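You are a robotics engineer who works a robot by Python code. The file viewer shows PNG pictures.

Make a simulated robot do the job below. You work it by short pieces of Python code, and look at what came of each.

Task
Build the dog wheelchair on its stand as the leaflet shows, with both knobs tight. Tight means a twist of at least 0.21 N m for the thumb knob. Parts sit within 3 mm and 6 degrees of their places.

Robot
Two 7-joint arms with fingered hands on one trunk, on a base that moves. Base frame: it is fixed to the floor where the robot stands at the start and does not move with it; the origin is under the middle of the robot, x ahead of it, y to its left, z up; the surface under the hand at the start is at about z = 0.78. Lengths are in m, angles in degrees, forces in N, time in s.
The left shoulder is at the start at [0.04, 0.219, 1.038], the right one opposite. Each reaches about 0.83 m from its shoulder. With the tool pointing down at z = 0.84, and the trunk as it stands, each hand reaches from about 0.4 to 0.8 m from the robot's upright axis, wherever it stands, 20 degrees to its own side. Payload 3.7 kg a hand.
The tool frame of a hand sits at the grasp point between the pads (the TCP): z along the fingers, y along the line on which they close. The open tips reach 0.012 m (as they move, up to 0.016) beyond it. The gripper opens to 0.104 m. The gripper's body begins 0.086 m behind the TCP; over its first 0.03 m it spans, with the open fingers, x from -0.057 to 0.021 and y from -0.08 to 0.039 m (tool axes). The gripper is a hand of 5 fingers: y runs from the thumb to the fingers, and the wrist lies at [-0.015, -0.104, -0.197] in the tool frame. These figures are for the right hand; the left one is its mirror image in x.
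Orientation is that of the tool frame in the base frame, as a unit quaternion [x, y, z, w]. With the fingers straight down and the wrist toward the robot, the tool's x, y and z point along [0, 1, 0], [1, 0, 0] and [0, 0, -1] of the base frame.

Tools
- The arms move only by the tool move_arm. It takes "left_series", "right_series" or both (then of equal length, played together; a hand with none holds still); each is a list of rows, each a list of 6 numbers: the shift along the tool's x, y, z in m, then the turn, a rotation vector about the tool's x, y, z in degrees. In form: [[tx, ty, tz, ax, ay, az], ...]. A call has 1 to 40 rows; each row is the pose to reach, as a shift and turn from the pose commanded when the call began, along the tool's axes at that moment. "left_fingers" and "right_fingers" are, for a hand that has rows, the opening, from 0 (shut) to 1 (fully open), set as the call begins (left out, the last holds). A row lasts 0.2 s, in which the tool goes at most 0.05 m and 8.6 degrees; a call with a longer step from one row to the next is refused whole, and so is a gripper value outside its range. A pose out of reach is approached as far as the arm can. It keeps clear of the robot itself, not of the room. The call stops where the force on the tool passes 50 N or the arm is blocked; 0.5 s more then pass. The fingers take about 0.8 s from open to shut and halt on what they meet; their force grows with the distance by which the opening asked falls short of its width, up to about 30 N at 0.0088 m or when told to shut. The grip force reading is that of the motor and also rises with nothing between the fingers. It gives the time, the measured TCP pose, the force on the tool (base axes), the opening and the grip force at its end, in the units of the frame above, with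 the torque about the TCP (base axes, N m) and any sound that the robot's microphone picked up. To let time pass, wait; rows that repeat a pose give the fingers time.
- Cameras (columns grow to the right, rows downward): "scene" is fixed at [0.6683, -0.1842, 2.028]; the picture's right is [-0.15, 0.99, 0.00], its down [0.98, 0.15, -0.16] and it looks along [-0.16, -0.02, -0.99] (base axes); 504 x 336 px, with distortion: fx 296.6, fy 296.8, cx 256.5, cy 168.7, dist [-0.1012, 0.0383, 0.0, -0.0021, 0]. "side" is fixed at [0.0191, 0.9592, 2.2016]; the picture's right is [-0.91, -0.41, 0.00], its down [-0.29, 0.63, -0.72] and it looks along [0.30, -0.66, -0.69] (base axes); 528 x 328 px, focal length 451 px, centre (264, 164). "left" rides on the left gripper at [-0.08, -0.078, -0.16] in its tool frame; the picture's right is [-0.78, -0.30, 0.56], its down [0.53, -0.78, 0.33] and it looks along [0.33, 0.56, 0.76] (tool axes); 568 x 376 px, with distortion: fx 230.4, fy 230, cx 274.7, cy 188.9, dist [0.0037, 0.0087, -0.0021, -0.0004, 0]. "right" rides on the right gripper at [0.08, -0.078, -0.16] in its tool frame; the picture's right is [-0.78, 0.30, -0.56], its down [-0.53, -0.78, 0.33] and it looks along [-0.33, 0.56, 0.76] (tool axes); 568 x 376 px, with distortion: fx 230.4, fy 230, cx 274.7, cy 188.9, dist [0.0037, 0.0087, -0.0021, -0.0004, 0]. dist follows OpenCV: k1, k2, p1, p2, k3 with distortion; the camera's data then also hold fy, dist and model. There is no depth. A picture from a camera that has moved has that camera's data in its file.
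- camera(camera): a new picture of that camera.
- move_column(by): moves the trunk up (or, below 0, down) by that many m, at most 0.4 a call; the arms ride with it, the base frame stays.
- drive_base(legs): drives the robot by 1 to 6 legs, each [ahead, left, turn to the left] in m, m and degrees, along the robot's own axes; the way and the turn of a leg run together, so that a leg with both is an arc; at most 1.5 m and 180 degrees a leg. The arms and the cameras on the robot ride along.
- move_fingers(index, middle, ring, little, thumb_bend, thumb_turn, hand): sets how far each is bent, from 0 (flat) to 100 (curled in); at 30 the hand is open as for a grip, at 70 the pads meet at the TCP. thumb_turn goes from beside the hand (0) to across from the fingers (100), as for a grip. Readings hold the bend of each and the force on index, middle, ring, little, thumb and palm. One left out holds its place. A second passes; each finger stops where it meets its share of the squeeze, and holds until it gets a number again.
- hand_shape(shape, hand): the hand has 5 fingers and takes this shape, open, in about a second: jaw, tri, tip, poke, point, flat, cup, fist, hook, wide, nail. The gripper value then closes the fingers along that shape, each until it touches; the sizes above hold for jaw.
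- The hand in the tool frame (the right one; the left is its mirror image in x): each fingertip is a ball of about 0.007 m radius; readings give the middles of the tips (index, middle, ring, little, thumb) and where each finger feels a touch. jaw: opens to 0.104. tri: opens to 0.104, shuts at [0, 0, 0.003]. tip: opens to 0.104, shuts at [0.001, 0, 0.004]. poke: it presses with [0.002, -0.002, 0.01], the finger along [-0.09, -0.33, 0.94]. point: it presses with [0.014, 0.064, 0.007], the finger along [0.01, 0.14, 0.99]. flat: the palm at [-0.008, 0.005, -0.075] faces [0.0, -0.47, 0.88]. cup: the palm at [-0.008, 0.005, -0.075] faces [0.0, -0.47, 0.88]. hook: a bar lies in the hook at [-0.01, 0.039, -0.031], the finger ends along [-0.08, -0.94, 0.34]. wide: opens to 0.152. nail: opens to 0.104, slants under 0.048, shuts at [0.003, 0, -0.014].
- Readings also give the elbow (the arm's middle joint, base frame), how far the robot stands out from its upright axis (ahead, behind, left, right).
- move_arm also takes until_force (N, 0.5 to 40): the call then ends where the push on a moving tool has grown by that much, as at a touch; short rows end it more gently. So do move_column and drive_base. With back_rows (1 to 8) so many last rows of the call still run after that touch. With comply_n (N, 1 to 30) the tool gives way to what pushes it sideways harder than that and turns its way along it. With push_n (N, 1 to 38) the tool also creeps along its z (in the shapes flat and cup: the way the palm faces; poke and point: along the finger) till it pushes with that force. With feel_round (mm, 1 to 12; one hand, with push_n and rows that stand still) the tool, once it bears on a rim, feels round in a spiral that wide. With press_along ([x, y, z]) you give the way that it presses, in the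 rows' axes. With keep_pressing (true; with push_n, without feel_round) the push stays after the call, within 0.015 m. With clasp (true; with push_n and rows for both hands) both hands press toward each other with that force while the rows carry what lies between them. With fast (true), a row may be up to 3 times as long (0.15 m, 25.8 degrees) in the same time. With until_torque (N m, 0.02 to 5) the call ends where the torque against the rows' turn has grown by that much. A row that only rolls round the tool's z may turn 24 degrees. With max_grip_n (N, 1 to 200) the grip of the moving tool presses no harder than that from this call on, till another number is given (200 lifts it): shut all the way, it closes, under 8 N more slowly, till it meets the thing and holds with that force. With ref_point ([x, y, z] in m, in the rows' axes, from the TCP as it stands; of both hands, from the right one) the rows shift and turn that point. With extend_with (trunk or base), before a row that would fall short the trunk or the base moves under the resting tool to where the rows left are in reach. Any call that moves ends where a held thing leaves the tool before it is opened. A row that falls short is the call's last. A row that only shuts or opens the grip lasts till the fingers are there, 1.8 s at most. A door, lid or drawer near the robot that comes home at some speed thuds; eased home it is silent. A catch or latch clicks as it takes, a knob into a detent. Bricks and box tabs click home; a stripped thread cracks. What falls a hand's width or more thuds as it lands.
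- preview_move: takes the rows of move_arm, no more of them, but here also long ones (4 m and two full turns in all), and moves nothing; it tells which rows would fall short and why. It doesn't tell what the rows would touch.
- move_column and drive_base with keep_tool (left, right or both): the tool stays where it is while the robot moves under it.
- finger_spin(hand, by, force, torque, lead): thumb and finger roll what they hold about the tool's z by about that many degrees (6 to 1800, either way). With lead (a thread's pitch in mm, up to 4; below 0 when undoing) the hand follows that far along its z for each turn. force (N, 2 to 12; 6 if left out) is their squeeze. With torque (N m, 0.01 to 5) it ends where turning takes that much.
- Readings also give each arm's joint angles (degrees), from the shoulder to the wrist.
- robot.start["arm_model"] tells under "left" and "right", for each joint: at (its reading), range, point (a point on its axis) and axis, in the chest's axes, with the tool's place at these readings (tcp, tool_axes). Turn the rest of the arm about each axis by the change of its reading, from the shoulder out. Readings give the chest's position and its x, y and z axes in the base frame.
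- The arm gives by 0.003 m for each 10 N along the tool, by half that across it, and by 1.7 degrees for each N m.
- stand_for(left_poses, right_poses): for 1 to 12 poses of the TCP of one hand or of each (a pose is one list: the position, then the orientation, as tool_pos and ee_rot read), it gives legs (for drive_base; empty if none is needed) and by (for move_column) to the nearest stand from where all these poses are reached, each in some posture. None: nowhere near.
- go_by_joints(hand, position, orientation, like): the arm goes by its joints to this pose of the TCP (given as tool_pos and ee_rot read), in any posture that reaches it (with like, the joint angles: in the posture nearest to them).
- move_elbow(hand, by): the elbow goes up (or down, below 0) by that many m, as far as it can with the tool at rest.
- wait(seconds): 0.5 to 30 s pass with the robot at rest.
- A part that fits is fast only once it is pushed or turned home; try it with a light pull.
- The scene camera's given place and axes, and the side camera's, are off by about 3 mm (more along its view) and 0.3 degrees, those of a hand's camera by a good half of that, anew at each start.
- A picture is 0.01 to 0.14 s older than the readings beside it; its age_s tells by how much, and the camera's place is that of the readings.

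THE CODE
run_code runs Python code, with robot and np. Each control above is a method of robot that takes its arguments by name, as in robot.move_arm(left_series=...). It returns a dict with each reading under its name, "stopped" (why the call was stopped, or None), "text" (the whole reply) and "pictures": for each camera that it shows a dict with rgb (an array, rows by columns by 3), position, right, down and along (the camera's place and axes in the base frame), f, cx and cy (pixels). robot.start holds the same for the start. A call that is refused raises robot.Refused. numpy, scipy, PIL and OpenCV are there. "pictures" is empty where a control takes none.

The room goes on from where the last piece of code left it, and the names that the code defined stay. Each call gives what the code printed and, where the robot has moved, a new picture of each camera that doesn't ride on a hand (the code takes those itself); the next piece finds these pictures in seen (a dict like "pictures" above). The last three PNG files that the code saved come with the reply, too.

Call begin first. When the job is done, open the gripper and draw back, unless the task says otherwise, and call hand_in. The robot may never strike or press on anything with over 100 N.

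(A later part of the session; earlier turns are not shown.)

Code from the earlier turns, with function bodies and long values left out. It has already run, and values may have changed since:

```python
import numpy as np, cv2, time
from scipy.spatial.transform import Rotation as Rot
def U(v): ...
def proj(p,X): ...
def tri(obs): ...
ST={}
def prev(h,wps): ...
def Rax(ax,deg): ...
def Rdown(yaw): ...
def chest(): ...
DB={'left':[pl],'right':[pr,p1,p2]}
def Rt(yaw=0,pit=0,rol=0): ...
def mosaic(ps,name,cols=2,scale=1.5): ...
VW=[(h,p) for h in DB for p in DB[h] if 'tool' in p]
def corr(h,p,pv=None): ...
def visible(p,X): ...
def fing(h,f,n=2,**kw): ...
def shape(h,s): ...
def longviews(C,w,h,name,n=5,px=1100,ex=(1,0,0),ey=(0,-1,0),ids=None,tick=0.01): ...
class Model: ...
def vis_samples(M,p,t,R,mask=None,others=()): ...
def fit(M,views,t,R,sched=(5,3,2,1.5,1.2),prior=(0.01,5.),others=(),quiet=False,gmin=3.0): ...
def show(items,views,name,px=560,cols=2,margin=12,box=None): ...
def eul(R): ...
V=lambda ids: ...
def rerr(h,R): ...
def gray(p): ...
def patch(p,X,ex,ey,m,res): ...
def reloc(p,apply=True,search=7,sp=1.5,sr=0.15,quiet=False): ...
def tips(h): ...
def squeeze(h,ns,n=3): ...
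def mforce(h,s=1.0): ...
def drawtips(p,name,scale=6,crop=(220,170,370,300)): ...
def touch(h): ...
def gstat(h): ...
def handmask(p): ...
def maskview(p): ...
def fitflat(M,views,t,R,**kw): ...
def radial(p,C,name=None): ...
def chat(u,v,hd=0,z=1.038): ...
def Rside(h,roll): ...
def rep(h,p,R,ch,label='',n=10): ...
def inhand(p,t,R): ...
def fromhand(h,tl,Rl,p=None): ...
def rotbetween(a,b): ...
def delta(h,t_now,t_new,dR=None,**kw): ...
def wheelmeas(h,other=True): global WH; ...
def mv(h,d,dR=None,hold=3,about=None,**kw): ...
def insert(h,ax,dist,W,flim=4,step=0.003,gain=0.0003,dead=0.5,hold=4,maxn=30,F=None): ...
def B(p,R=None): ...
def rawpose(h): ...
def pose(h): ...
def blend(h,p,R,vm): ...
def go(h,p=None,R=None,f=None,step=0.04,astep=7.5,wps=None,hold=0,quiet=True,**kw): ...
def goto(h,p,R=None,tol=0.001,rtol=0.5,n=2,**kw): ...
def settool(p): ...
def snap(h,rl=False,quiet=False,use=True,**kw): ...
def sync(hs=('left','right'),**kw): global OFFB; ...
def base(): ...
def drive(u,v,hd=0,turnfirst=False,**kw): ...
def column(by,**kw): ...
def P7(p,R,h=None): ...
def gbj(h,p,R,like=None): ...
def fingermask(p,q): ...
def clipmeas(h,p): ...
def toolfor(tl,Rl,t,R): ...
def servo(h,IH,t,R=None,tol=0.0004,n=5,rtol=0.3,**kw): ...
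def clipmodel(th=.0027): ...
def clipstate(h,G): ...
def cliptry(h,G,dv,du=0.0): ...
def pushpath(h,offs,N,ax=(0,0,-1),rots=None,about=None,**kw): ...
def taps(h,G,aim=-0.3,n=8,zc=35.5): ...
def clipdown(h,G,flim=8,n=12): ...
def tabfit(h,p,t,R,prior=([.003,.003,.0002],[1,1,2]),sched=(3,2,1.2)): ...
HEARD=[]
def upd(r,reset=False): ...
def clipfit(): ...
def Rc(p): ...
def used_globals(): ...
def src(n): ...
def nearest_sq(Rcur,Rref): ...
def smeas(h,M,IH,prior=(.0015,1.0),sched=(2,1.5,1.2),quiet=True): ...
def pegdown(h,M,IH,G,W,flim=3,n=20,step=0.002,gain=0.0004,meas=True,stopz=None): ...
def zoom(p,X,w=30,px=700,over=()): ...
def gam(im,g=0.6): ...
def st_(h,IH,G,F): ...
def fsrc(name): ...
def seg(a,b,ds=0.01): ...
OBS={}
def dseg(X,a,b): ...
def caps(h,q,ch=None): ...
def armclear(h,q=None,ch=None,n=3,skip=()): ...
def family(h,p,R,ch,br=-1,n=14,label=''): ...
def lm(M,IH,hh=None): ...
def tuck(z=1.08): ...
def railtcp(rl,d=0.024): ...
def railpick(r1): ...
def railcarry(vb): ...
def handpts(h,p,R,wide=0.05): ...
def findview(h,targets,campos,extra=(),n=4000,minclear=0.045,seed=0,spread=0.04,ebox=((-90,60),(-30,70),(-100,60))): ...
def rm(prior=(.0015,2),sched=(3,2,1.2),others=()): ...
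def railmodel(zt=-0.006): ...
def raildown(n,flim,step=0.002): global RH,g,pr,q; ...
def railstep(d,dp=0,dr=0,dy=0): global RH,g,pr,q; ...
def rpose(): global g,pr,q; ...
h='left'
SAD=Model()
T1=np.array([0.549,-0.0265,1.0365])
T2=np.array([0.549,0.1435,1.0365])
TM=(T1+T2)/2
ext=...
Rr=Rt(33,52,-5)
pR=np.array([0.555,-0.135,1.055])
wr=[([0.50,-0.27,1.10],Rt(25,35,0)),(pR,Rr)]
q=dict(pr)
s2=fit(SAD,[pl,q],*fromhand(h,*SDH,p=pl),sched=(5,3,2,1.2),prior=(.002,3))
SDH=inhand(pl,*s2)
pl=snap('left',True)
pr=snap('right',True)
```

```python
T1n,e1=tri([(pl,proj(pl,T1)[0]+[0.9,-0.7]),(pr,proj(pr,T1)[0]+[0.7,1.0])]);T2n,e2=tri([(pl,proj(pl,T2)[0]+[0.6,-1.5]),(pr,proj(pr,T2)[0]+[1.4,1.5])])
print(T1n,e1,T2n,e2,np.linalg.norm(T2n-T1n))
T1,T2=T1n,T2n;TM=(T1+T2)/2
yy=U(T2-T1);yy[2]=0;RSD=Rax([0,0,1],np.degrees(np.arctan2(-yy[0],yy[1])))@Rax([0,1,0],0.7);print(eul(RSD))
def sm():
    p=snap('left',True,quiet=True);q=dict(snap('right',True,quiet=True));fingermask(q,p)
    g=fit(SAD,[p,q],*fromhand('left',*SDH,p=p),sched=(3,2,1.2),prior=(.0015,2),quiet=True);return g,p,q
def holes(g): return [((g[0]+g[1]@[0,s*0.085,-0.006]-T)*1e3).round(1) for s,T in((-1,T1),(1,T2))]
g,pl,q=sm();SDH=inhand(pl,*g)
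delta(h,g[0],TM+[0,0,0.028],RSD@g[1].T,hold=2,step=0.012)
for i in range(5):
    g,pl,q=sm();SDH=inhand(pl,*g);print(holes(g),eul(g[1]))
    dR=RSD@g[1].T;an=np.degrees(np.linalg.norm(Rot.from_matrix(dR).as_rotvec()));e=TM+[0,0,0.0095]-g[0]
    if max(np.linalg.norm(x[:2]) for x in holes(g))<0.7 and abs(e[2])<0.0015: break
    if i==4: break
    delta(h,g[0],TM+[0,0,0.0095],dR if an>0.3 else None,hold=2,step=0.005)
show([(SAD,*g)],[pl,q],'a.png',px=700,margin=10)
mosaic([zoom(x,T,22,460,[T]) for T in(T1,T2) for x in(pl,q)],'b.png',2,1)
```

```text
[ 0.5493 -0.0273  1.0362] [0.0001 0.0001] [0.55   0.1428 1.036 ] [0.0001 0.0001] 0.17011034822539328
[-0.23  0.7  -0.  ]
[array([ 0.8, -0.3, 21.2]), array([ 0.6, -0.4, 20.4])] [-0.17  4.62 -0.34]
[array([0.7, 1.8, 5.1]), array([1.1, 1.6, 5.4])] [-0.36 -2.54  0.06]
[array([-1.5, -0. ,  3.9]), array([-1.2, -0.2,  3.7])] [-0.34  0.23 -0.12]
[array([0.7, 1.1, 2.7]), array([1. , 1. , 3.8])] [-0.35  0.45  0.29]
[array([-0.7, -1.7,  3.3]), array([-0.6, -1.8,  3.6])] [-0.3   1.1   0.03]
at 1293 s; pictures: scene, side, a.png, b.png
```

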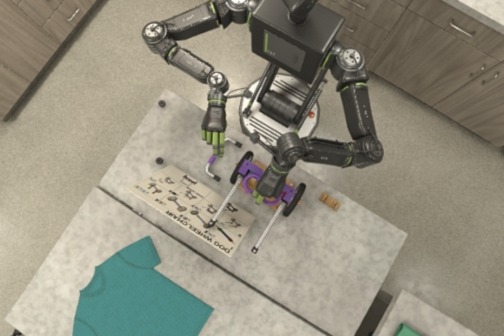

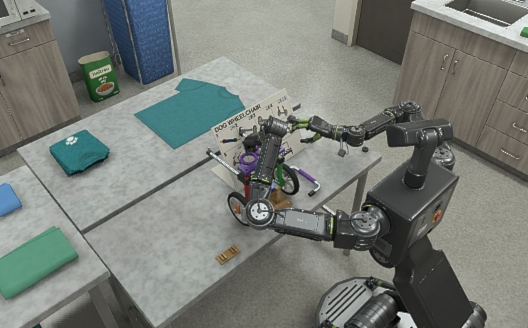

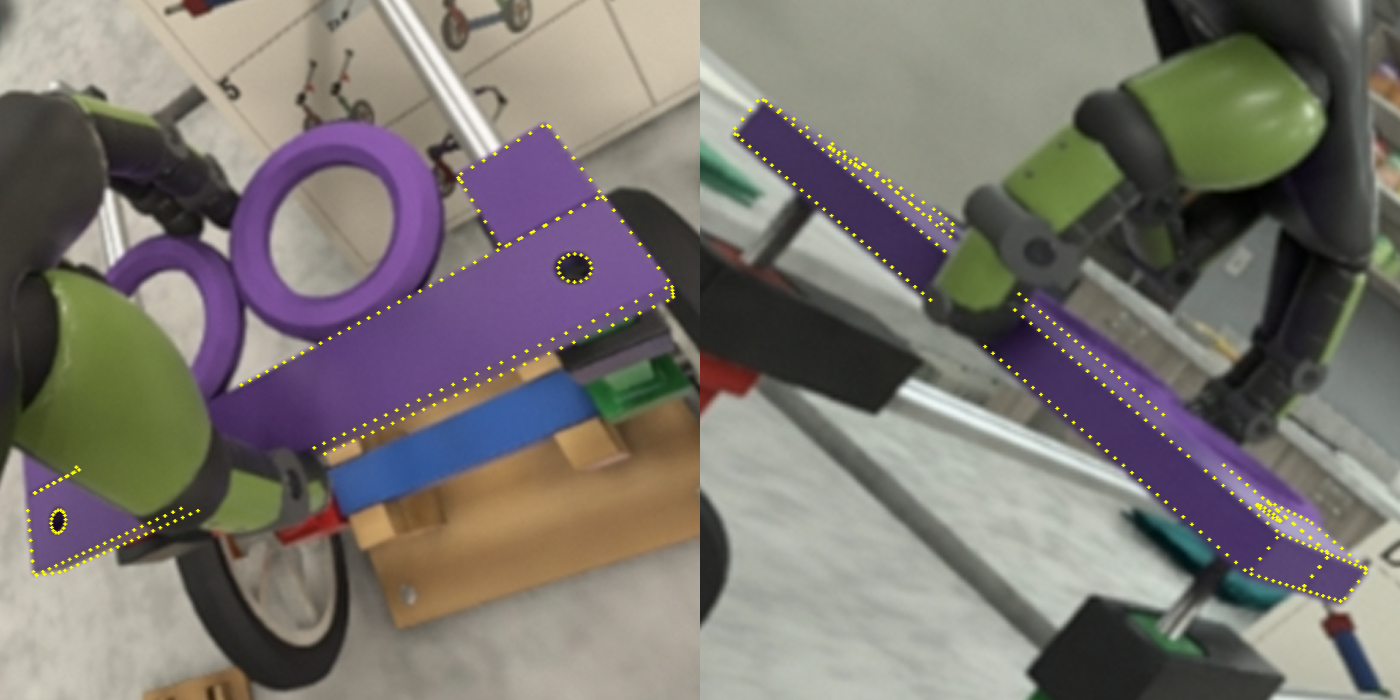

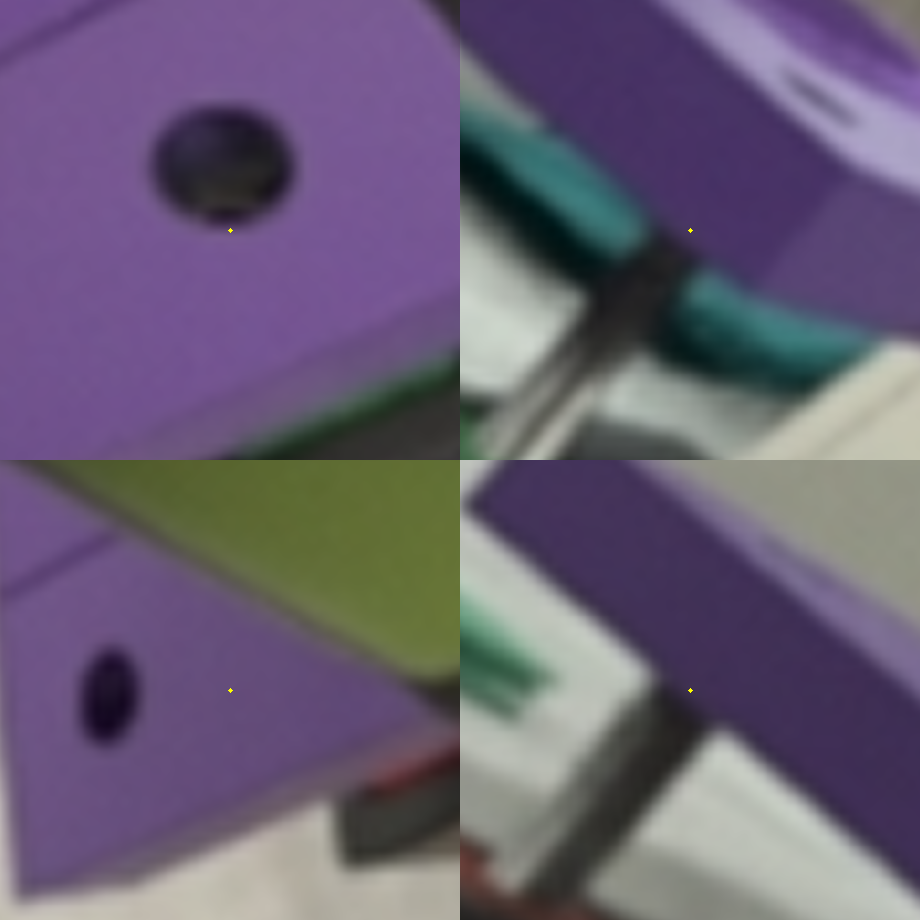

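```python
n0=len(HEARD);W=mforce(h,0.8);print(W)
def sstep(d,dR=None,hold=4):
    global g,pl,q,SDH
    F=mv(h,d,dR,hold=hold,about=g[0],astep=1)-W
    g,pl,q=sm();SDH=inhand(pl,*g);print('  ',holes(g),eul(g[1]).round(1),F.round(1));return F
for i in range(6):
    e=np.mean(holes(g),0)*1e-3
    if np.linalg.norm(e[:2])<0.00045: break
    F=sstep(-e*[0.65,0.65,0]+[0,0,np.clip(0.0015-e[2],-0.001,0.001)],hold=2)
for i in range(6):
    e=np.mean(holes(g),0)*1e-3
    F=sstep(-e*[0.4,0.4,0]+[0,0,-0.0018])
    if F[2]>1.2 or len(HEARD)>n0: break
mosaic([zoom(x,T,22,460,[T]) for T in(T1,T2) for x in(pl,q)],'b.png',2,1)
```

```text
[-0.1331 -0.0446 -1.    ]
   [array([ 0.1, -0.5,  2. ]), array([ 0.3, -0.6,  2.3])] [-0.3  1.   0. ] [ 0.3 -0.  -0.1]
   [array([ 0. , -0.5,  2. ]), array([ 0.3, -0.7,  2.3])] [-0.3  1.   0. ] [0.  0.1 0.4]
   [array([-0.2,  0.4,  1.6]), array([0.2, 0.3, 1.8])] [-0.4  1.   0. ] [ 0.4 -0.1 -0. ]
   [array([ 0. , -0.4, -0.7]), array([ 0.2, -0.5, -0.5])] [-0.3  1.   0. ] [ 0.2 -0.1  0.1]
   [array([ 0.5,  0.8, -3. ]), array([ 0.6,  0.7, -3.1])] [-0.3  1.1 -0.1] [0.4 0.  0.4]
   [array([-0.4,  0.8, -4.7]), array([-0.2,  0.7, -4.4])] [-0.3  1.1  0. ] [ 0.1 -0.2  0.4]
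   [array([-0.8, -0. , -6.8]), array([-0.8, -0.1, -6.6])] [-0.2  1.2  0. ] [-0.1  0.4  0.1]
   [array([-0.3, -0.2, -8.4]), array([-0.1, -0.3, -8.2])] [-0.3  1.   0. ] [ 0.3 -0.   0. ]
   [array([-0. , -0.4, -9.9]), array([-0. , -0.4, -9.6])] [-0.2  1.1  0. ] [ 0.4 -0.   0.1]
at 1302 s; pictures: scene, side, b.png
```

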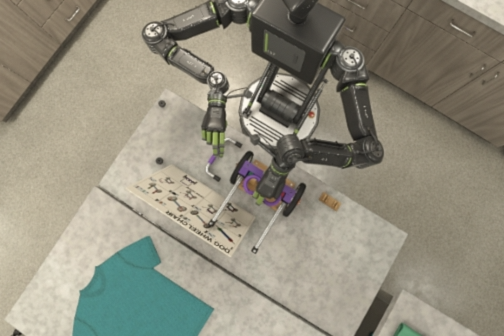

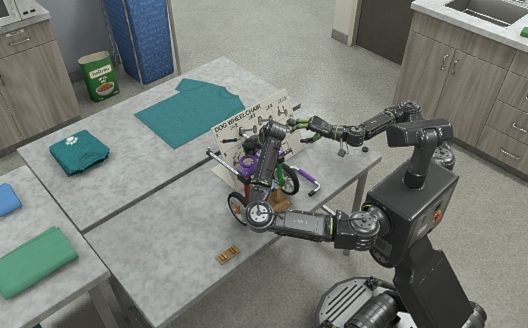

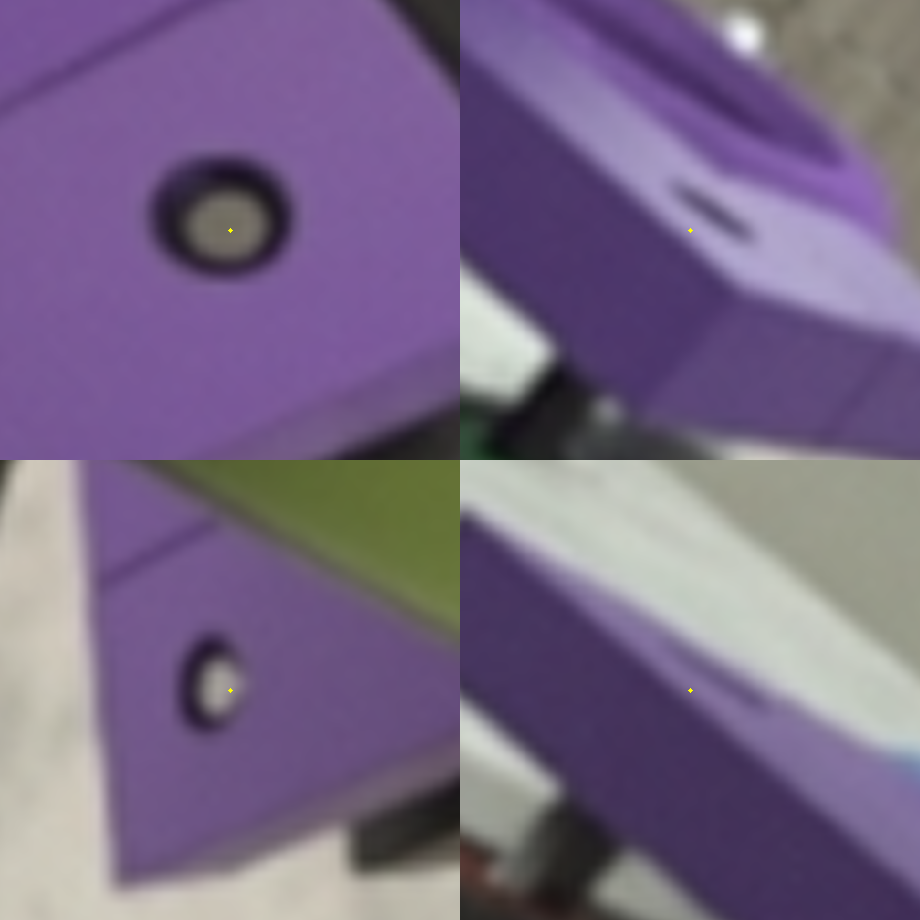

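```python
for i in range(10):
    e=np.mean(holes(g),0)*1e-3
    F=sstep(-e*[0.3,0.3,0]+[0,0,-0.002])
    if F[2]>1.5 or len(HEARD)>n0: break
print(HEARD[n0:]);gstat(h)
show([(SAD,*g)],[pl,q],'a.png',px=700,margin=10)
```

```text
[array([ -0.2,   0.4, -11.4]), array([ -0.2,   0.3, -11.1])] [-0.2  1.2  0. ] [ 0.2 -0.1  0.1]
   [array([ -0.4,  -0.4, -13.4]), array([ -0.3,  -0.5, -13.1])] [-0.3  1.1  0. ] [-0.  -0.1  0.2]
   [array([  0.2,   0.5, -14.9]), array([  0.1,   0.5, -14.6])] [-0.2  1.3  0. ] [ 0.1 -0.5  0.4]
   [array([  0.5,   0.4, -17.4]), array([  0.5,   0.3, -17.1])] [-0.3  1.2  0. ] [-0.2  0.  -0.2]
   [array([  0.9,  -0.2, -19.8]), array([  0.8,  -0.2, -19.5])] [-0.2  1.4  0. ] [0.1 0.  0.5]
   [array([  1.1,   0.3, -22.1]), array([  1.1,   0.3, -21.7])] [-0.2  1.2  0. ] [0.  0.4 0.2]
   [array([  0.3,  -0.6, -22.6]), array([  0.4,  -0.6, -22.4])] [-0.3  1.5  0. ] [ 0.4 -0.1  1.6]
[]
left t 1310.0 z 1.0219 gap 0.074 ff [5.9, 4.9, 0.0, 0.0, 9.3] tips [[-8, 41, 4], [9, 46, 3], [0, -46, 3]] touch [[-10.5, 37.9, 3.9], [12.1, 43.0, 3.2], [0.4, -40.3, 3.4]] F [0.9 0.2 0.3] M [0.04 0.07 0.02]
at 1310 s; pictures: scene, side, a.png
```

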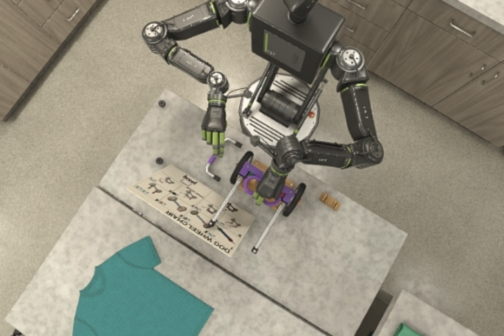

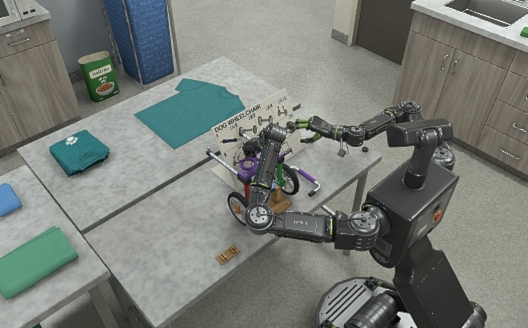

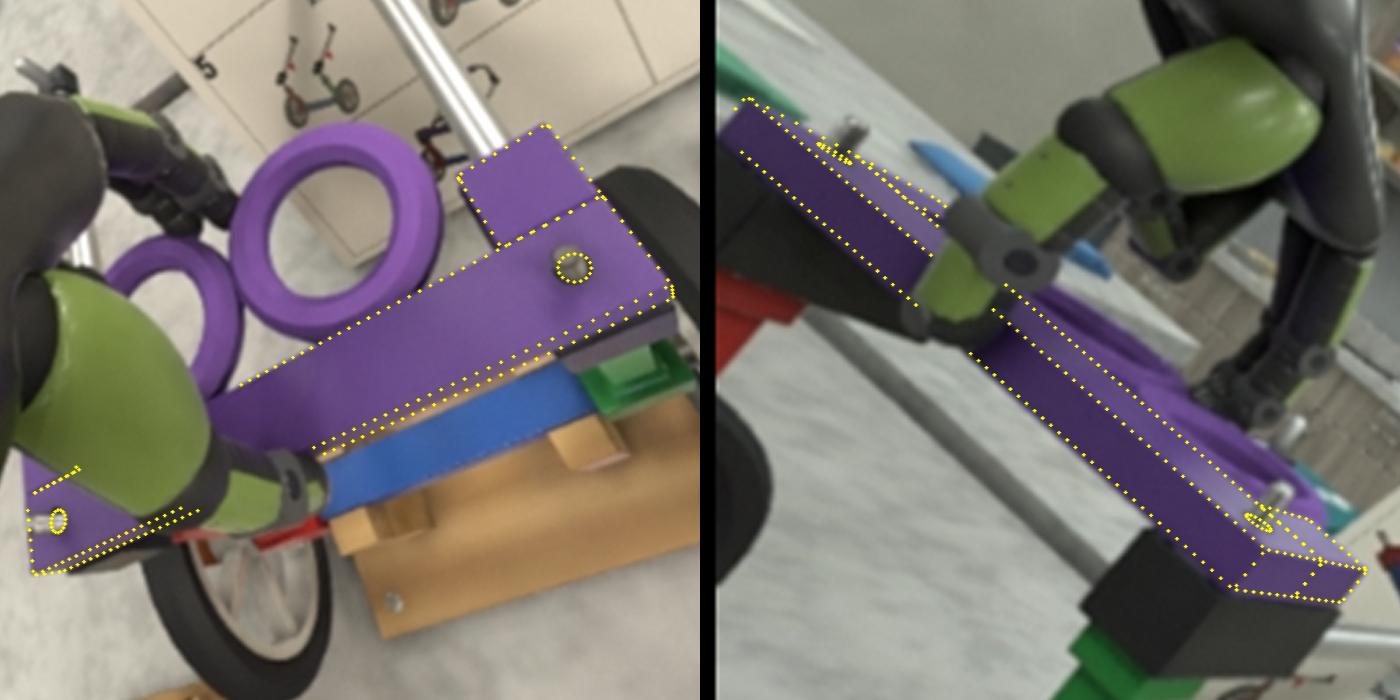

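```python
for i in range(3):
    F=sstep([0,0,-0.001])
    if F[2]>3.0: break
F=sstep([0,0,0.001])
fing(h,1.0,4);gstat(h)
p0,R0=pose(h)
go(h,p0+[0,0,0.06],R0,step=0.008,hold=1)
pl=snap('left',True);pr=snap('right',True)
SDI=fit(SAD,[pl,pr],*g,sched=(3,2,1.2),prior=(.002,2));print(holes(SDI),eul(SDI[1]),HEARD[n0:])
show([(SAD,*SDI)],[pl,pr],'a.png',px=700,margin=10)
mosaic([gam(zoom(pr,T-[0,0,0.02],30,600)) for T in(T1,T2)],'b.png',2,1)
```

```text
[array([ -0. ,  -0.4, -22.8]), array([ -0.3,  -0.5, -22.5])] [-0.2  1.9  0. ] [-0.1 -0.8  3. ]
   [array([ -0. ,  -0.4, -22.9]), array([ -0.1,  -0.4, -22.6])] [-0.2  2.   0. ] [ 0.  -0.2  3.5]
   [array([ -0. ,  -0.4, -22.9]), array([ -0. ,  -0.4, -22.6])] [-0.2  2.   0. ] [-0.3  0.   3.5]
left t 1315.1 z 1.0215 gap 0.1019 ff [0.0, 0.0, 0.1, 0.0, 0.0] tips [[-8, 58, 3], [9, 60, 4], [0, -60, 2]] touch None F [ 0.2  0.5 -0.8] M [-0.    0.01  0.02] 
reloc left n 145 med 0.09 dx [ 0.32  0.39 -0.74 -0.   -0.03  0.03]
reloc right n 118 med 0.09 dx [ 1.5   0.39 -1.59 -0.06  0.03  0.  ]
fit n 467 med 0.22 inl 0.72 t [0.5505 0.0574 1.0193] d [ 0.7   0.06  0.02 -0.03  0.82 -0.17] sd [0.05 0.07 0.04 0.03 0.13 0.04]
[array([  0.3,  -0.4, -22.8]), array([  0.8,  -0.4, -22.7])] [-0.4   2.8   0.01] []
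at 1317 s; pictures: scene, side, a.png, b.png
```

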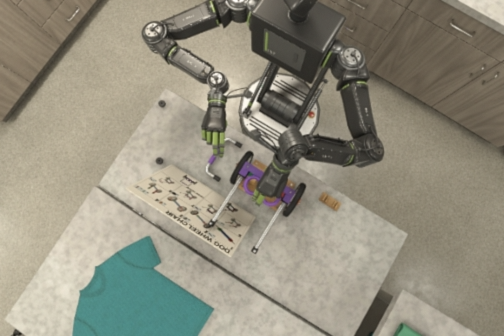

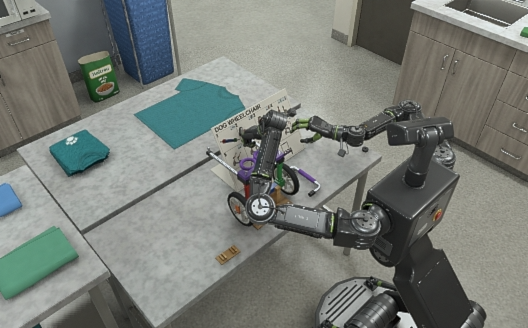

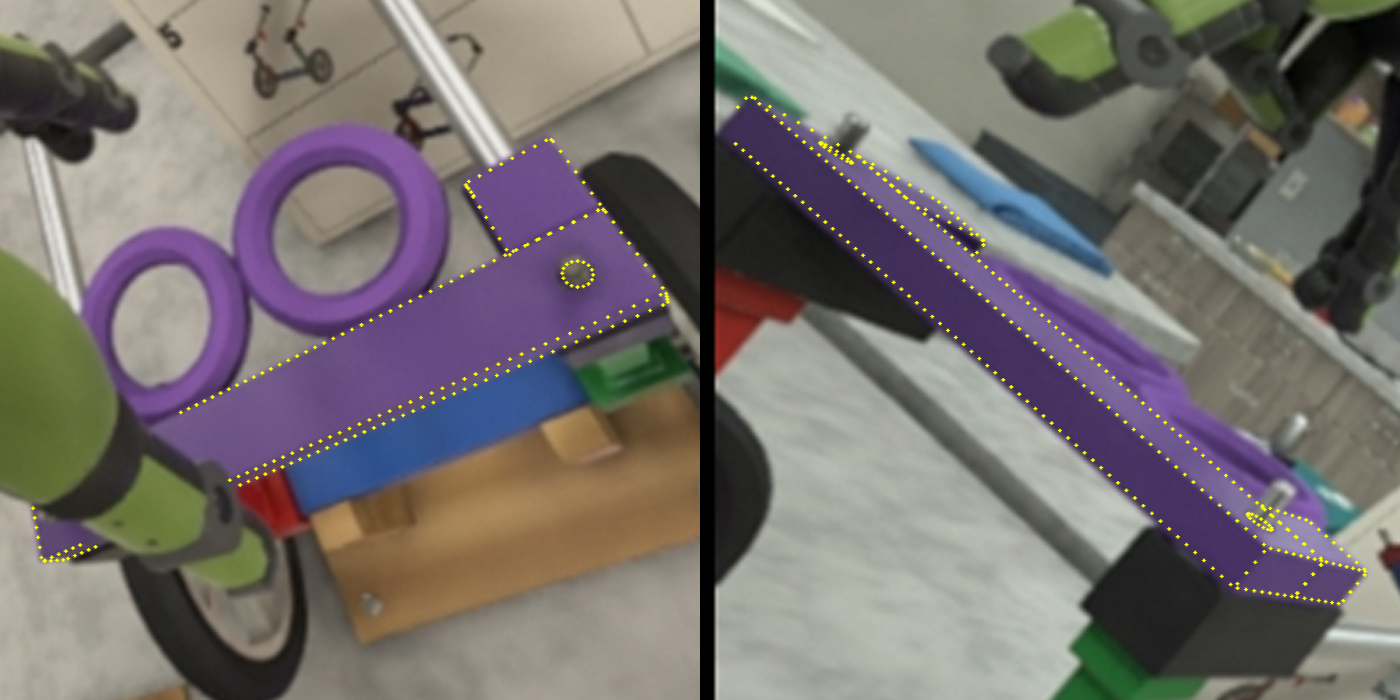

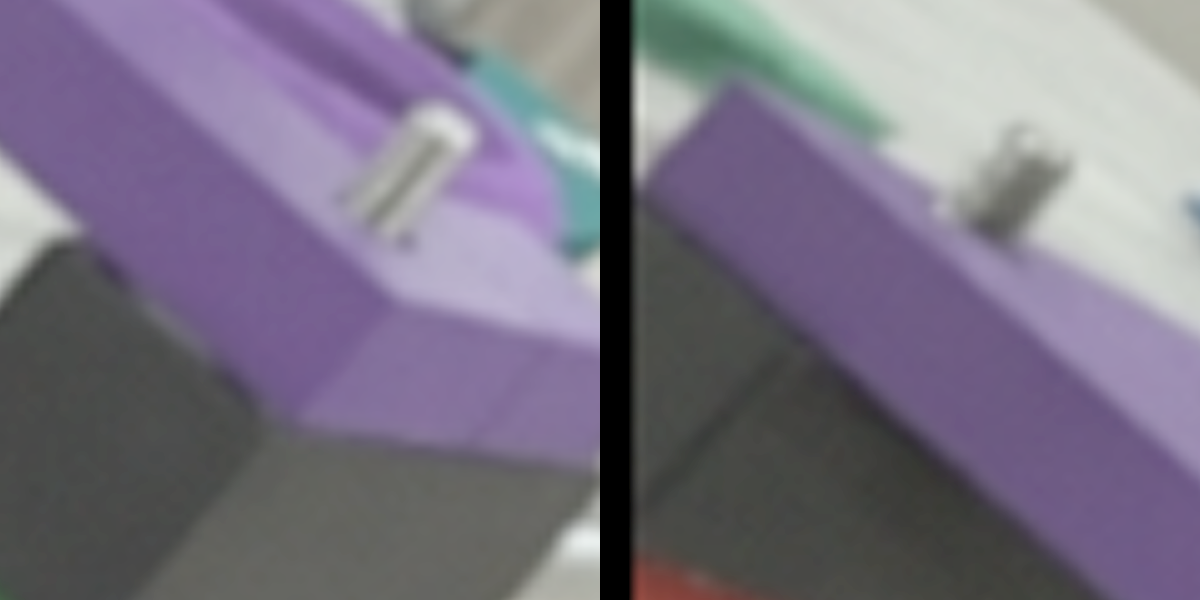

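```python
OBS['saddle']=(np.vstack([seg([0.55,-0.04,1.019],[0.55,0.155,1.019]),seg([0.59,-0.01,1.017],[0.59,0.125,1.017]),seg([0.62,0.02,1.016],[0.62,0.095,1.016])]),0.012)
KA=np.array([0.6959,-0.3869,0.796]);KB=np.array([0.478,-0.52,0.796])
pool=[x for x in DB['left']+DB['right'] if x.get('hand')]
def kviews(K,n=6):
    c=[x for x in pool+[v[1] for v in VW] if visible(x,K)]
    c.sort(key=lambda x:np.linalg.norm(x['position']-K));out=[]
    for x in c:
        if all(np.linalg.norm(x['position']-y['position'])>0.03 for y in out): out.append(x)
        if len(out)==n: break
    return out
va=kviews(KA);vb=kviews(KB)
print([x['position'].round(2) for x in va],[x['position'].round(2) for x in vb])
mosaic([gam(zoom(x,KA,0.03*230/np.linalg.norm(x['position']-KA),230,[KA]),0.7) for x in va]+[gam(zoom(x,KB,0.03*230/np.linalg.norm(x['position']-KB),230,[KB]),0.7) for x in vb],'a.png',6,1)
```

```text
[array([ 0.73, -0.49,  0.95]), array([ 0.72, -0.49,  1.04]), array([ 0.55, -0.44,  1.1 ]), array([ 0.52, -0.29,  1.08]), array([ 0.49, -0.32,  1.1 ]), array([ 0.4 , -0.36,  1.03])] [array([ 0.55, -0.42,  0.95]), array([ 0.45, -0.38,  0.95]), array([ 0.55, -0.42,  0.98]), array([ 0.55, -0.42,  1.05]), array([ 0.45, -0.38,  1.06]), array([ 0.55, -0.44,  1.1 ])]
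at 1317 s; pictures: a.png
```

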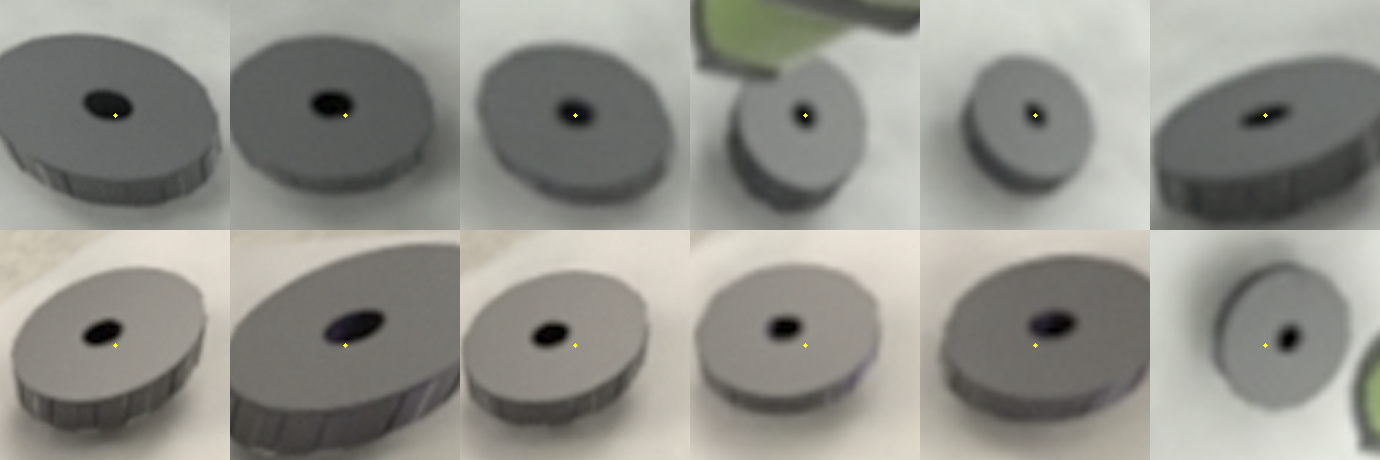

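```python
KN=Model();KN.circle([0,0,0],[0,0,1],.015);KN.circle([0,0,0],[0,0,1],.00275,10)
def holeuv(p,K,w=9):
    uv=proj(p,K)[0];x0,y0=int(uv[0])-w,int(uv[1])-w;im=p['rgb'][y0:y0+2*w+1,x0:x0+2*w+1].mean(2);im=cv2.GaussianBlur(im,(0,0),0.6)
    d=0.012*230/np.linalg.norm(p['position']-K)*0.6;yy,xx=np.mgrid[:2*w+1,:2*w+1];m=np.hypot(xx+x0-uv[0],yy+y0-uv[1])<max(d,4)
    v=np.where(m,np.maximum((np.median(im[m])+im[m].min())/2-im,0),0);return np.array([(v*xx).sum()/v.sum()+x0,(v*yy).sum()/v.sum()+y0])
for nm,K,vs in(('A',KA,va),('B',KB,vb)):
    X,e=tri([(x,holeuv(x,K)) for x in vs]);print(nm,X,(e*1e3).round(1))
    if nm=='A': KA=X
    else: KB=X
go('left',wps=[(pose('left')[0]+[0,0,0.06],None),B([0.42,0.36,1.15],Rt(0,0,-10))],step=0.03)
h='right'
go(h,wps=[([0.53,-0.22,1.08],Rt(25,35,0)),([0.52,-0.32,1.05],Rt(0,10,0))],step=0.03)
shape(h,'tip');fing(h,0.45,3,max_grip_n=4)
for R_ in(Rdown(0),Rdown(30),Rdown(60)): family(h,KA,R_,chest(),n=8)
for yw in(-45,0,45,90,110): family(h,T1,Rdown(yw),chat(0.03,0.0,0,1.1),n=8,label=yw)
```

```text
A [ 0.6949 -0.3864  0.7974] [0.4 1.  1.  0.3 0.1 0.7]
B [ 0.4781 -0.5246  0.795 ] [0.9 1.1 0.4 0.6 0.4 0.5]
 right
     (np.float64(0.89), 25, [47, 3, 5, 67, 2, -77, -6], (73, 'hand', 'leaflet'))
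     (np.float64(0.91), 39, [48, 17, -18, 67, 20, -74, 9], (73, 'hand', 'leaflet'))
     (np.float64(0.96), 48, [57, 30, -46, 67, 39, -66, 25], (73, 'hand', 'leaflet'))
 right
     (np.float64(0.92), 28, [53, 5, 12, 56, 18, -81, -42], (73, 'hand', 'leaflet'))
     (np.float64(0.99), 8, [69, -15, 67, 56, -29, -78, -70], (73, 'hand', 'leaflet'))
     (np.float64(1.02), 53, [73, 36, -75, 56, 85, -50, -15], (73, 'hand', 'leaflet'))
 right
     (np.float64(1.01), 20, [69, 11, 10, 22, 30, -82, -76], (67, 'hand', 'leaflet'))
     (np.float64(1.01), 20, [70, 8, 26, 22, 15, -83, -79], (67, 'hand', 'leaflet'))
     (np.float64(1.03), 20, [78, 2, 80, 22, -38, -81, -89], (67, 'hand', 'leaflet'))
-45 right
0 right
     (np.float64(1.06), 2, [80, 12, -51, 97, 42, -113, 58], (97, 'hand', 'green'))
     (np.float64(1.06), 2, [80, 12, -51, 97, 42, -113, 58], (97, 'hand', 'green'))
     (np.float64(1.06), 2, [80, 12, -51, 97, 42, -113, 58], (97, 'hand', 'green'))
45 right
     (np.float64(0.99), 2, [66, 1, -21, 92, 41, -113, 0], (98, 'hand', 'green'))
     (np.float64(0.99), 3, [66, 2, -23, 92, 43, -112, 2], (98, 'hand', 'green'))
90 right
     (np.float64(1.03), 2, [73, 3, -22, 71, 68, -113, -39], (99, 'hand', 'green'))
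     (np.float64(1.04), 6, [75, 7, -28, 71, 74, -109, -38], (99, 'hand', 'green'))
110 right
     (np.float64(1.07), 2, [81, 5, -33, 57, 83, -113, -58], (99, 'hand', 'green'))
     (np.float64(1.07), 2, [81, 5, -33, 57, 83, -113, -58], (99, 'hand', 'green'))
at 1325 s; pictures: scene, side
```

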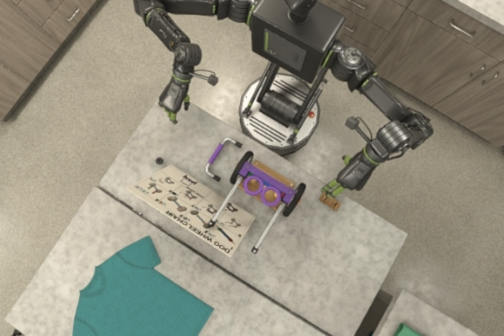

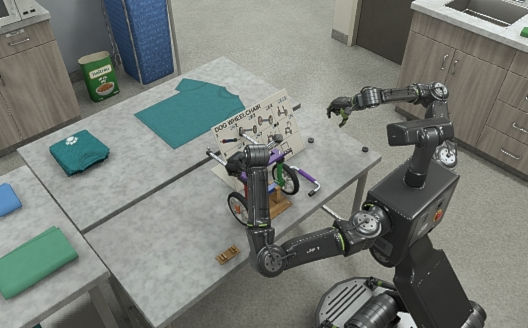

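```python
KA[2]=KB[2]=0.796
def knobpick(K,R):
    tk=K+[0,0,-0.004]-R@[0,-0.0008,0.0035]
    goto(h,tk+[0,0,0.07],R,step=0.02);print(armclear(h))
    a=snap(h,True);k1=fit(KN,[a],K,np.eye(3),sched=(4,3,2,1.2),prior=([.003,.003,.0003],.1))
    tk=k1[0]*[1,1,0]+[0,0,0.792]-R@[0,-0.0008,0.0035]
    d=tk+[0,0,0.02]-a['tool'][0];mv(h,d,hold=2,step=0.01)
    a=snap(h,True);k1=fit(KN,[a],*k1,sched=(3,2,1.2),prior=([.002,.002,.0003],.1))
    tk=k1[0]*[1,1,0]+[0,0,0.792]-R@[0,-0.0008,0.0035]
    F=mv(h,tk-a['tool'][0],hold=3,until_force=2.5)
    b=snap(h,True);k2=fit(KN,[b],*k1,sched=(3,2,1.2),prior=([.002,.002,.0015],.1));print(F,inhand(b,*k2)[0]*1e3)
    show([(KN,*k2)],[a,b],'a.png',px=600,margin=25);return k2,b
go(h,[0.66,-0.39,0.98],Rdown(0),step=0.03)
k2,b_=knobpick(KA,Rdown(0))
```

```text
right at [ 0.6956 -0.3862  0.8655] err [-0.1  0.1  0. ] [-0.  -0.2  0. ] F [ 1.  -0.5 -0.4] gap 0.0474 q [88, 39, -93, 71, 67, -55, 40]
[(105, 'hand', 'leaflet'), (128, 'wrist', 'leaflet'), (148, 'cam', 'leaflet')]
reloc right n 35 med 0.12 dx [-0.08  0.61  0.08  0.09  0.04 -0.03]
fit n 33 med 0.12 inl 0.91 t [ 0.6956 -0.3866  0.796 ] d [ 0.73 -0.23  0.02  0.   -0.   -0.  ] sd [0.17 0.18 0.3  0.1  0.1  0.1 ]
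reloc right n 15 med 0.2 dx [ 1.16  1.32 -0.64 -0.05 -0.04  0.04]
fit n 27 med 0.09 inl 0.89 t [ 0.6952 -0.3868  0.796 ] d [-0.45 -0.14  0.03 -0.   -0.   -0.  ] sd [0.2  0.19 0.29 0.1  0.1  0.1 ]
reloc right n 10 med 0.13 dx [ 1.1   0.65 -0.63 -0.01 -0.01  0.01]
fit n 21 med 0.11 inl 0.86 t [ 0.6954 -0.3865  0.7962] d [0.21 0.22 0.15 0.   0.   0.  ] sd [0.6  0.55 1.1  0.1  0.1  0.1 ]
[-0.117  -0.2653  0.15  ] [-0.5068 -1.3294 -1.4483]
at 1332 s; pictures: scene, side, a.png
```

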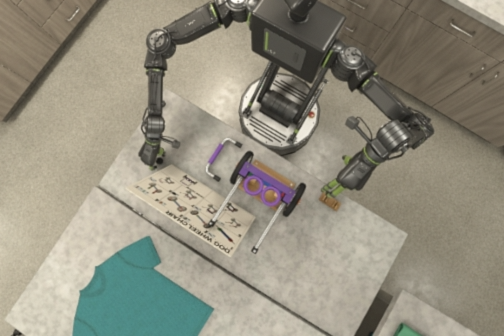

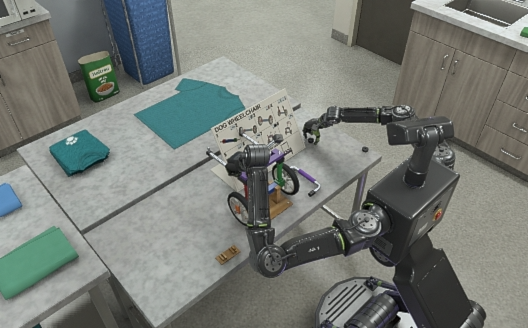

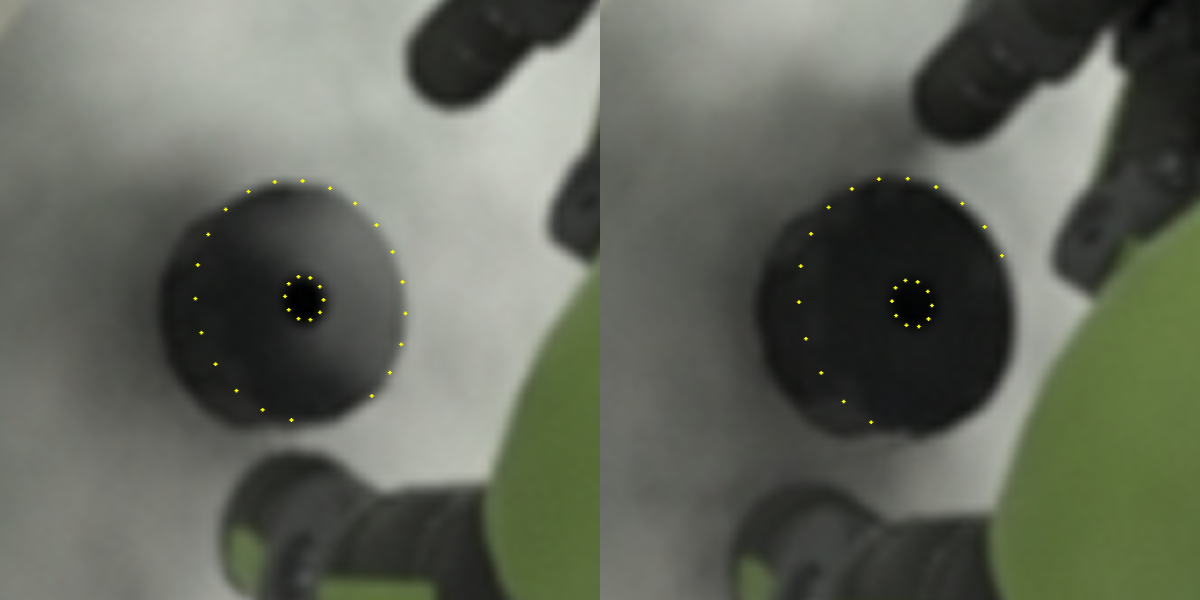

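```python
mv(h,[0,-0.0003,0.0006],hold=2)
squeeze(h,[3],6);squeeze(h,[7],3)
a=snap(h,True,quiet=True);k2=fit(KN,[a],*k2,sched=(3,2,1.2),prior=([.002,.002,.0005],1));KH=inhand(a,*k2);print(KH[0]*1e3,eul(k2[1]))
mv(h,[0,0,0.015],hold=1,step=0.004);gstat(h)
mv(h,[-0.02,-0.005,0.08],hold=2,step=0.015);gstat(h)
b=snap(h,True,quiet=True);k3=fit(KN,[b],*fromhand(h,*KH,p=b),sched=(3,2,1.2),prior=(.001,2));print(inhand(b,*k3)[0]*1e3,eul(k3[1]))
mosaic([gam(zoom(x,x['tool'][0],40,600)) for x in(a,b)],'a.png',2,1)
```

```text
right t 1335.4 z 0.7955 gap 0.0229 ff [3.9, 0.1, 0.0, 0.0, 3.9] tips [[0, 19, 4], [-9, -4, -54], [0, -21, 4]] touch [[0.9, 14.2, 4.6], [-0.2, -15.5, 2.7]] F [-0.5  0.1  0.3] M [-0.02 -0.03 -0.01] 
right t 1336.3 z 0.7955 gap 0.0219 ff [7.5, 0.0, 0.0, 0.1, 7.5] tips [[-1, 18, 4], [-8, -2, -57], [0, -21, 4]] touch [[-1.0, 14.0, 3.8], [-0.7, -14.5, 3.3]] F [-0.7 -0.9 -0.2] M [-0.01 -0.02  0.02] 
fit n 14 med 0.21 inl 0.71 t [ 0.6963 -0.3867  0.7963] d [ 0.92 -0.21  0.07 -0.01 -0.01  0.  ] sd [0.33 0.31 0.49 0.96 0.96 1.  ]
[-0.6384 -0.4042 -1.4164] [ 0.   -0.01 -0.01]
right t 1337.6 z 0.8103 gap 0.0219 ff [7.6, 0.0, 0.0, 0.0, 7.5] tips [[-1, 18, 4], [-9, -2, -59], [0, -21, 4]] touch [[-0.6, 14.4, 3.8], [-1.0, -15.0, 2.9]] F [ 0.2 -1.2 -0.2] M [-0.   -0.02 -0.02] 
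right t 1339.2 z 0.8893 gap 0.0219 ff [7.6, 0.1, 0.0, 0.1, 7.4] tips [[-1, 18, 4], [-9, -2, -59], [0, -21, 4]] touch [[-0.3, 14.7, 4.2], [-1.4, -14.7, 3.0]] F [0.1 0.1 0.2] M [-0.01 -0.01  0.02] 
fit n 18 med 0.23 inl 0.83 t [ 0.6758 -0.3934  0.8899] d [ 0.16 -0.13  0.12  0.05  0.41 -0.  ] sd [0.43 0.4  0.81 1.63 1.74 2.  ]
[-0.7708 -0.2434 -1.5382] [-0.05  0.4   0.05]
at 1339 s; pictures: scene, side, a.png
```

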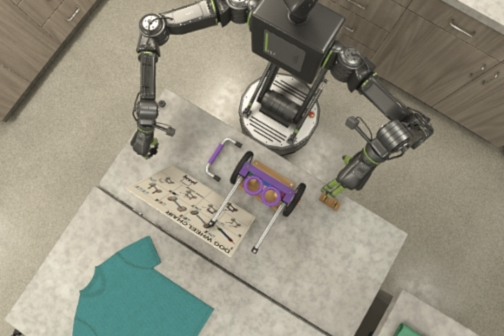

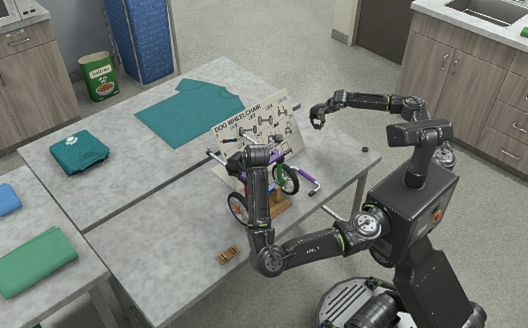

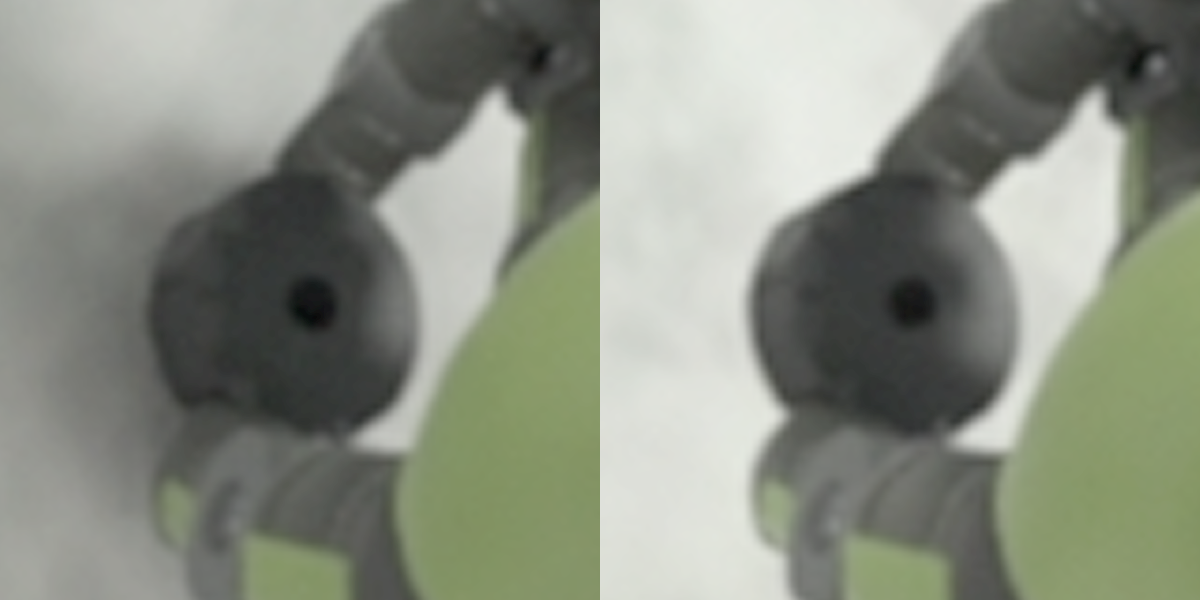

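```python
go(h,wps=[([0.60,-0.36,1.02],None),([0.55,-0.28,1.10],Rdown(45))],step=0.025)
column(0.09)
drive(0.04,0.06,0);gstat(h)
print(pose(h)[0],pose('left')[0],chest()[0])
go(h,T1+[0,0,0.10],Rdown(90),step=0.025,hold=1);print(ST['right_joint angles'],armclear(h))
x=prev(h,[(T1+[0,0,0.012],Rdown(90))]+[(T1+[0,0,0.012],Rdown(y)) for y in(60,30,0,-30,-50)])
x=prev(h,[(T1+[0,0,0.012],Rdown(90))]+[(T1+[0,0,0.012],Rdown(y)) for y in(110,130,150)])
ext=[handpts('right',T1+[0,0,dz],Rdown(y)) for dz in(0,0.06) for y in(-30,0,30,60,90,120)]
vv=findview('left',[T1,T1+[0,0,0.05],T1-[0,0,0.03],T1+[0,0.03,0],T1-[0,0.03,0]],np.array([0.42,0.11,1.065]),ext,n=8000,minclear=0.045,ebox=((-90,60),(-30,90),(-100,60)))
```

```text
chest z 1.1787 
base [ 0.0428  0.0609 -0.4   ] 
right t 1346.2 z 1.1938 gap 0.0208 ff [7.0, 0.0, 0.1, 0.0, 7.1] tips [[-1, 18, 4], [-9, -2, -59], [0, -21, 4]] touch [[1.0, 13.6, 5.2], [0.0, -15.6, 2.8]] F [-0.1  0.3 -0.2] M [-0.07  0.01 -0.02] 
[ 0.5585 -0.0805  1.1938] [0.4602 0.4218 1.2378] [0.0456 0.0639 1.1788]
[98.1, 32.2, -73.2, 75.8, 117.3, -84.6, -41.4] [(196, 'hand', 'green'), (207, 'wrist', 'green'), (211, 'hand', 'saddle')]
every row is in reach
right fingertips at the last pose, as now bent (base frame): [[0.503, -0.253, 1.045], [0.488, -0.237, 1.108], [0.472, -0.24, 1.115], [0.461, -0.242, 1.12], [0.492, -0.216, 1.046]]
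every row is in reach
right fingertips at the last pose, as now bent (base frame): [[0.487, -0.222, 1.045], [0.506, -0.232, 1.108], [0.52, -0.224, 1.115], [0.53, -0.217, 1.12], [0.511, -0.253, 1.046]]
[  9. -24. -77.] [ 0.451 -0.024  0.948] cam [0.404 0.11  1.081] clr 0.049 [[378.0, 93.0], [460.0, 51.0], [342.0, 111.0], [359.0, 66.0], [393.0, 115.0]] [20.0, 22.0, -48.0, 123.0, 19.0, -51.0, 117.0] (90, 'hand', 'wheelL')
[ -7. -28. -95.] [ 0.443 -0.036  0.992] cam [0.425 0.133 1.085] clr 0.055 [[328.0, 101.0], [396.0, 83.0], [296.0, 110.0], [316.0, 77.0], [338.0, 120.0]] [20.0, 22.0, -45.0, 120.0, 41.0, -38.0, 108.0] (88, 'hand', 'wheelL')
[ 15. -14. -81.] [ 0.464 -0.015  0.955] cam [0.376 0.111 1.074] clr 0.051 [[361.0, 124.0], [423.0, 89.0], [332.0, 141.0], [344.0, 101.0], [376.0, 144.0]] [20.0, 25.0, -55.0, 123.0, -5.0, -46.0, 132.0] (92, 'hand', 'wheelL')
[  6.  -1. -66.] [0.459 0.027 0.942] cam [0.372 0.131 1.08 ] clr 0.047 [[359.0, 100.0], [404.0, 46.0], [338.0, 126.0], [336.0, 88.0], [380.0, 111.0]] [24.0, 35.0, -53.0, 126.0, 12.0, -42.0, 106.0] (74, 'hand', 'wheelL')
at 1348 s; pictures: scene, side
```

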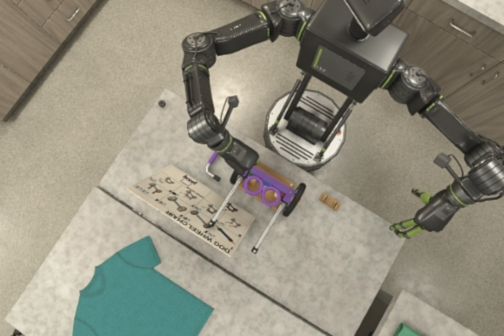

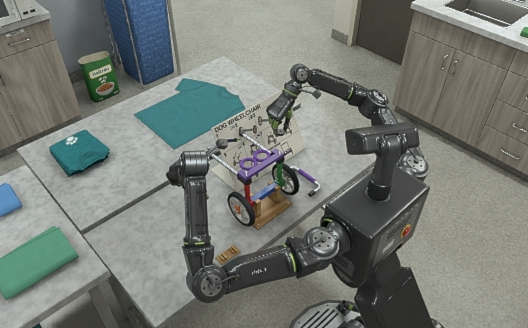

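```python
fing('left',0.15,3)
Rl=Rt(-7,-28,-95);pL=np.array([0.428,-0.03,0.992])
wl=[([0.42,0.25,1.13],Rt(-5,-5,-50)),([0.40,0.08,1.03],Rt(-7,-20,-90)),(pL,Rl)]
x=prev('left',wl)
for w_ in wl: go('left',*w_,step=0.025,hold=1);print(armclear('left',n=2),ST['left_joint angles'])
AXS=U([0.02,0,1.0]);TIL=rotbetween(np.array([0,0,1.]),AXS)
Rk=TIL@Rdown(130)
go(h,T1+[0,0,0.04],Rk,step=0.012,hold=2)
pl=snap('left',True);pr=snap('right',True)
kt,kR=fromhand(h,*KH,p=pr)
mosaic([gam(zoom(pl,T1+[0,0,0.015],45,700,[T1,kt,kt-kR[:,2]*0.016])),gam(zoom(pr,T1+[0,0,0.015],45,700,[T1,kt]))],'a.png',2,1);mosaic([pl,pr],'b.png',2,1.25)
```

```text
every row is in reach
left fingertips at the last pose, as now bent (base frame): [[0.395, -0.2, 0.994], [0.388, -0.197, 0.979], [0.395, -0.133, 0.968], [0.392, -0.126, 0.959], [0.38, -0.19, 0.996]]
[(277, 'hand', 'red'), (281, 'hand', 'saddle')] [76.8, 87.1, -58.6, 128.8, 111.2, -49.6, 55.5]
[(132, 'hand', 'wheelL'), (142, 'hand', 'saddle')] [36.1, 61.3, -60.8, 135.6, 39.0, -15.5, 127.1]
[(94, 'hand', 'wheelL'), (101, 'hand', 'railR')] [30.9, 33.9, -59.5, 123.4, 28.5, -29.1, 131.7]
reloc left n 58 med 0.07 dx [-0.03  1.67 -0.12  0.11 -0.02 -0.04]
reloc right n 47 med 0.15 dx [ 1.44  0.46  0.23  0.05 -0.06 -0.08]
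at 1361 s; pictures: scene, side, a.png, b.png
```

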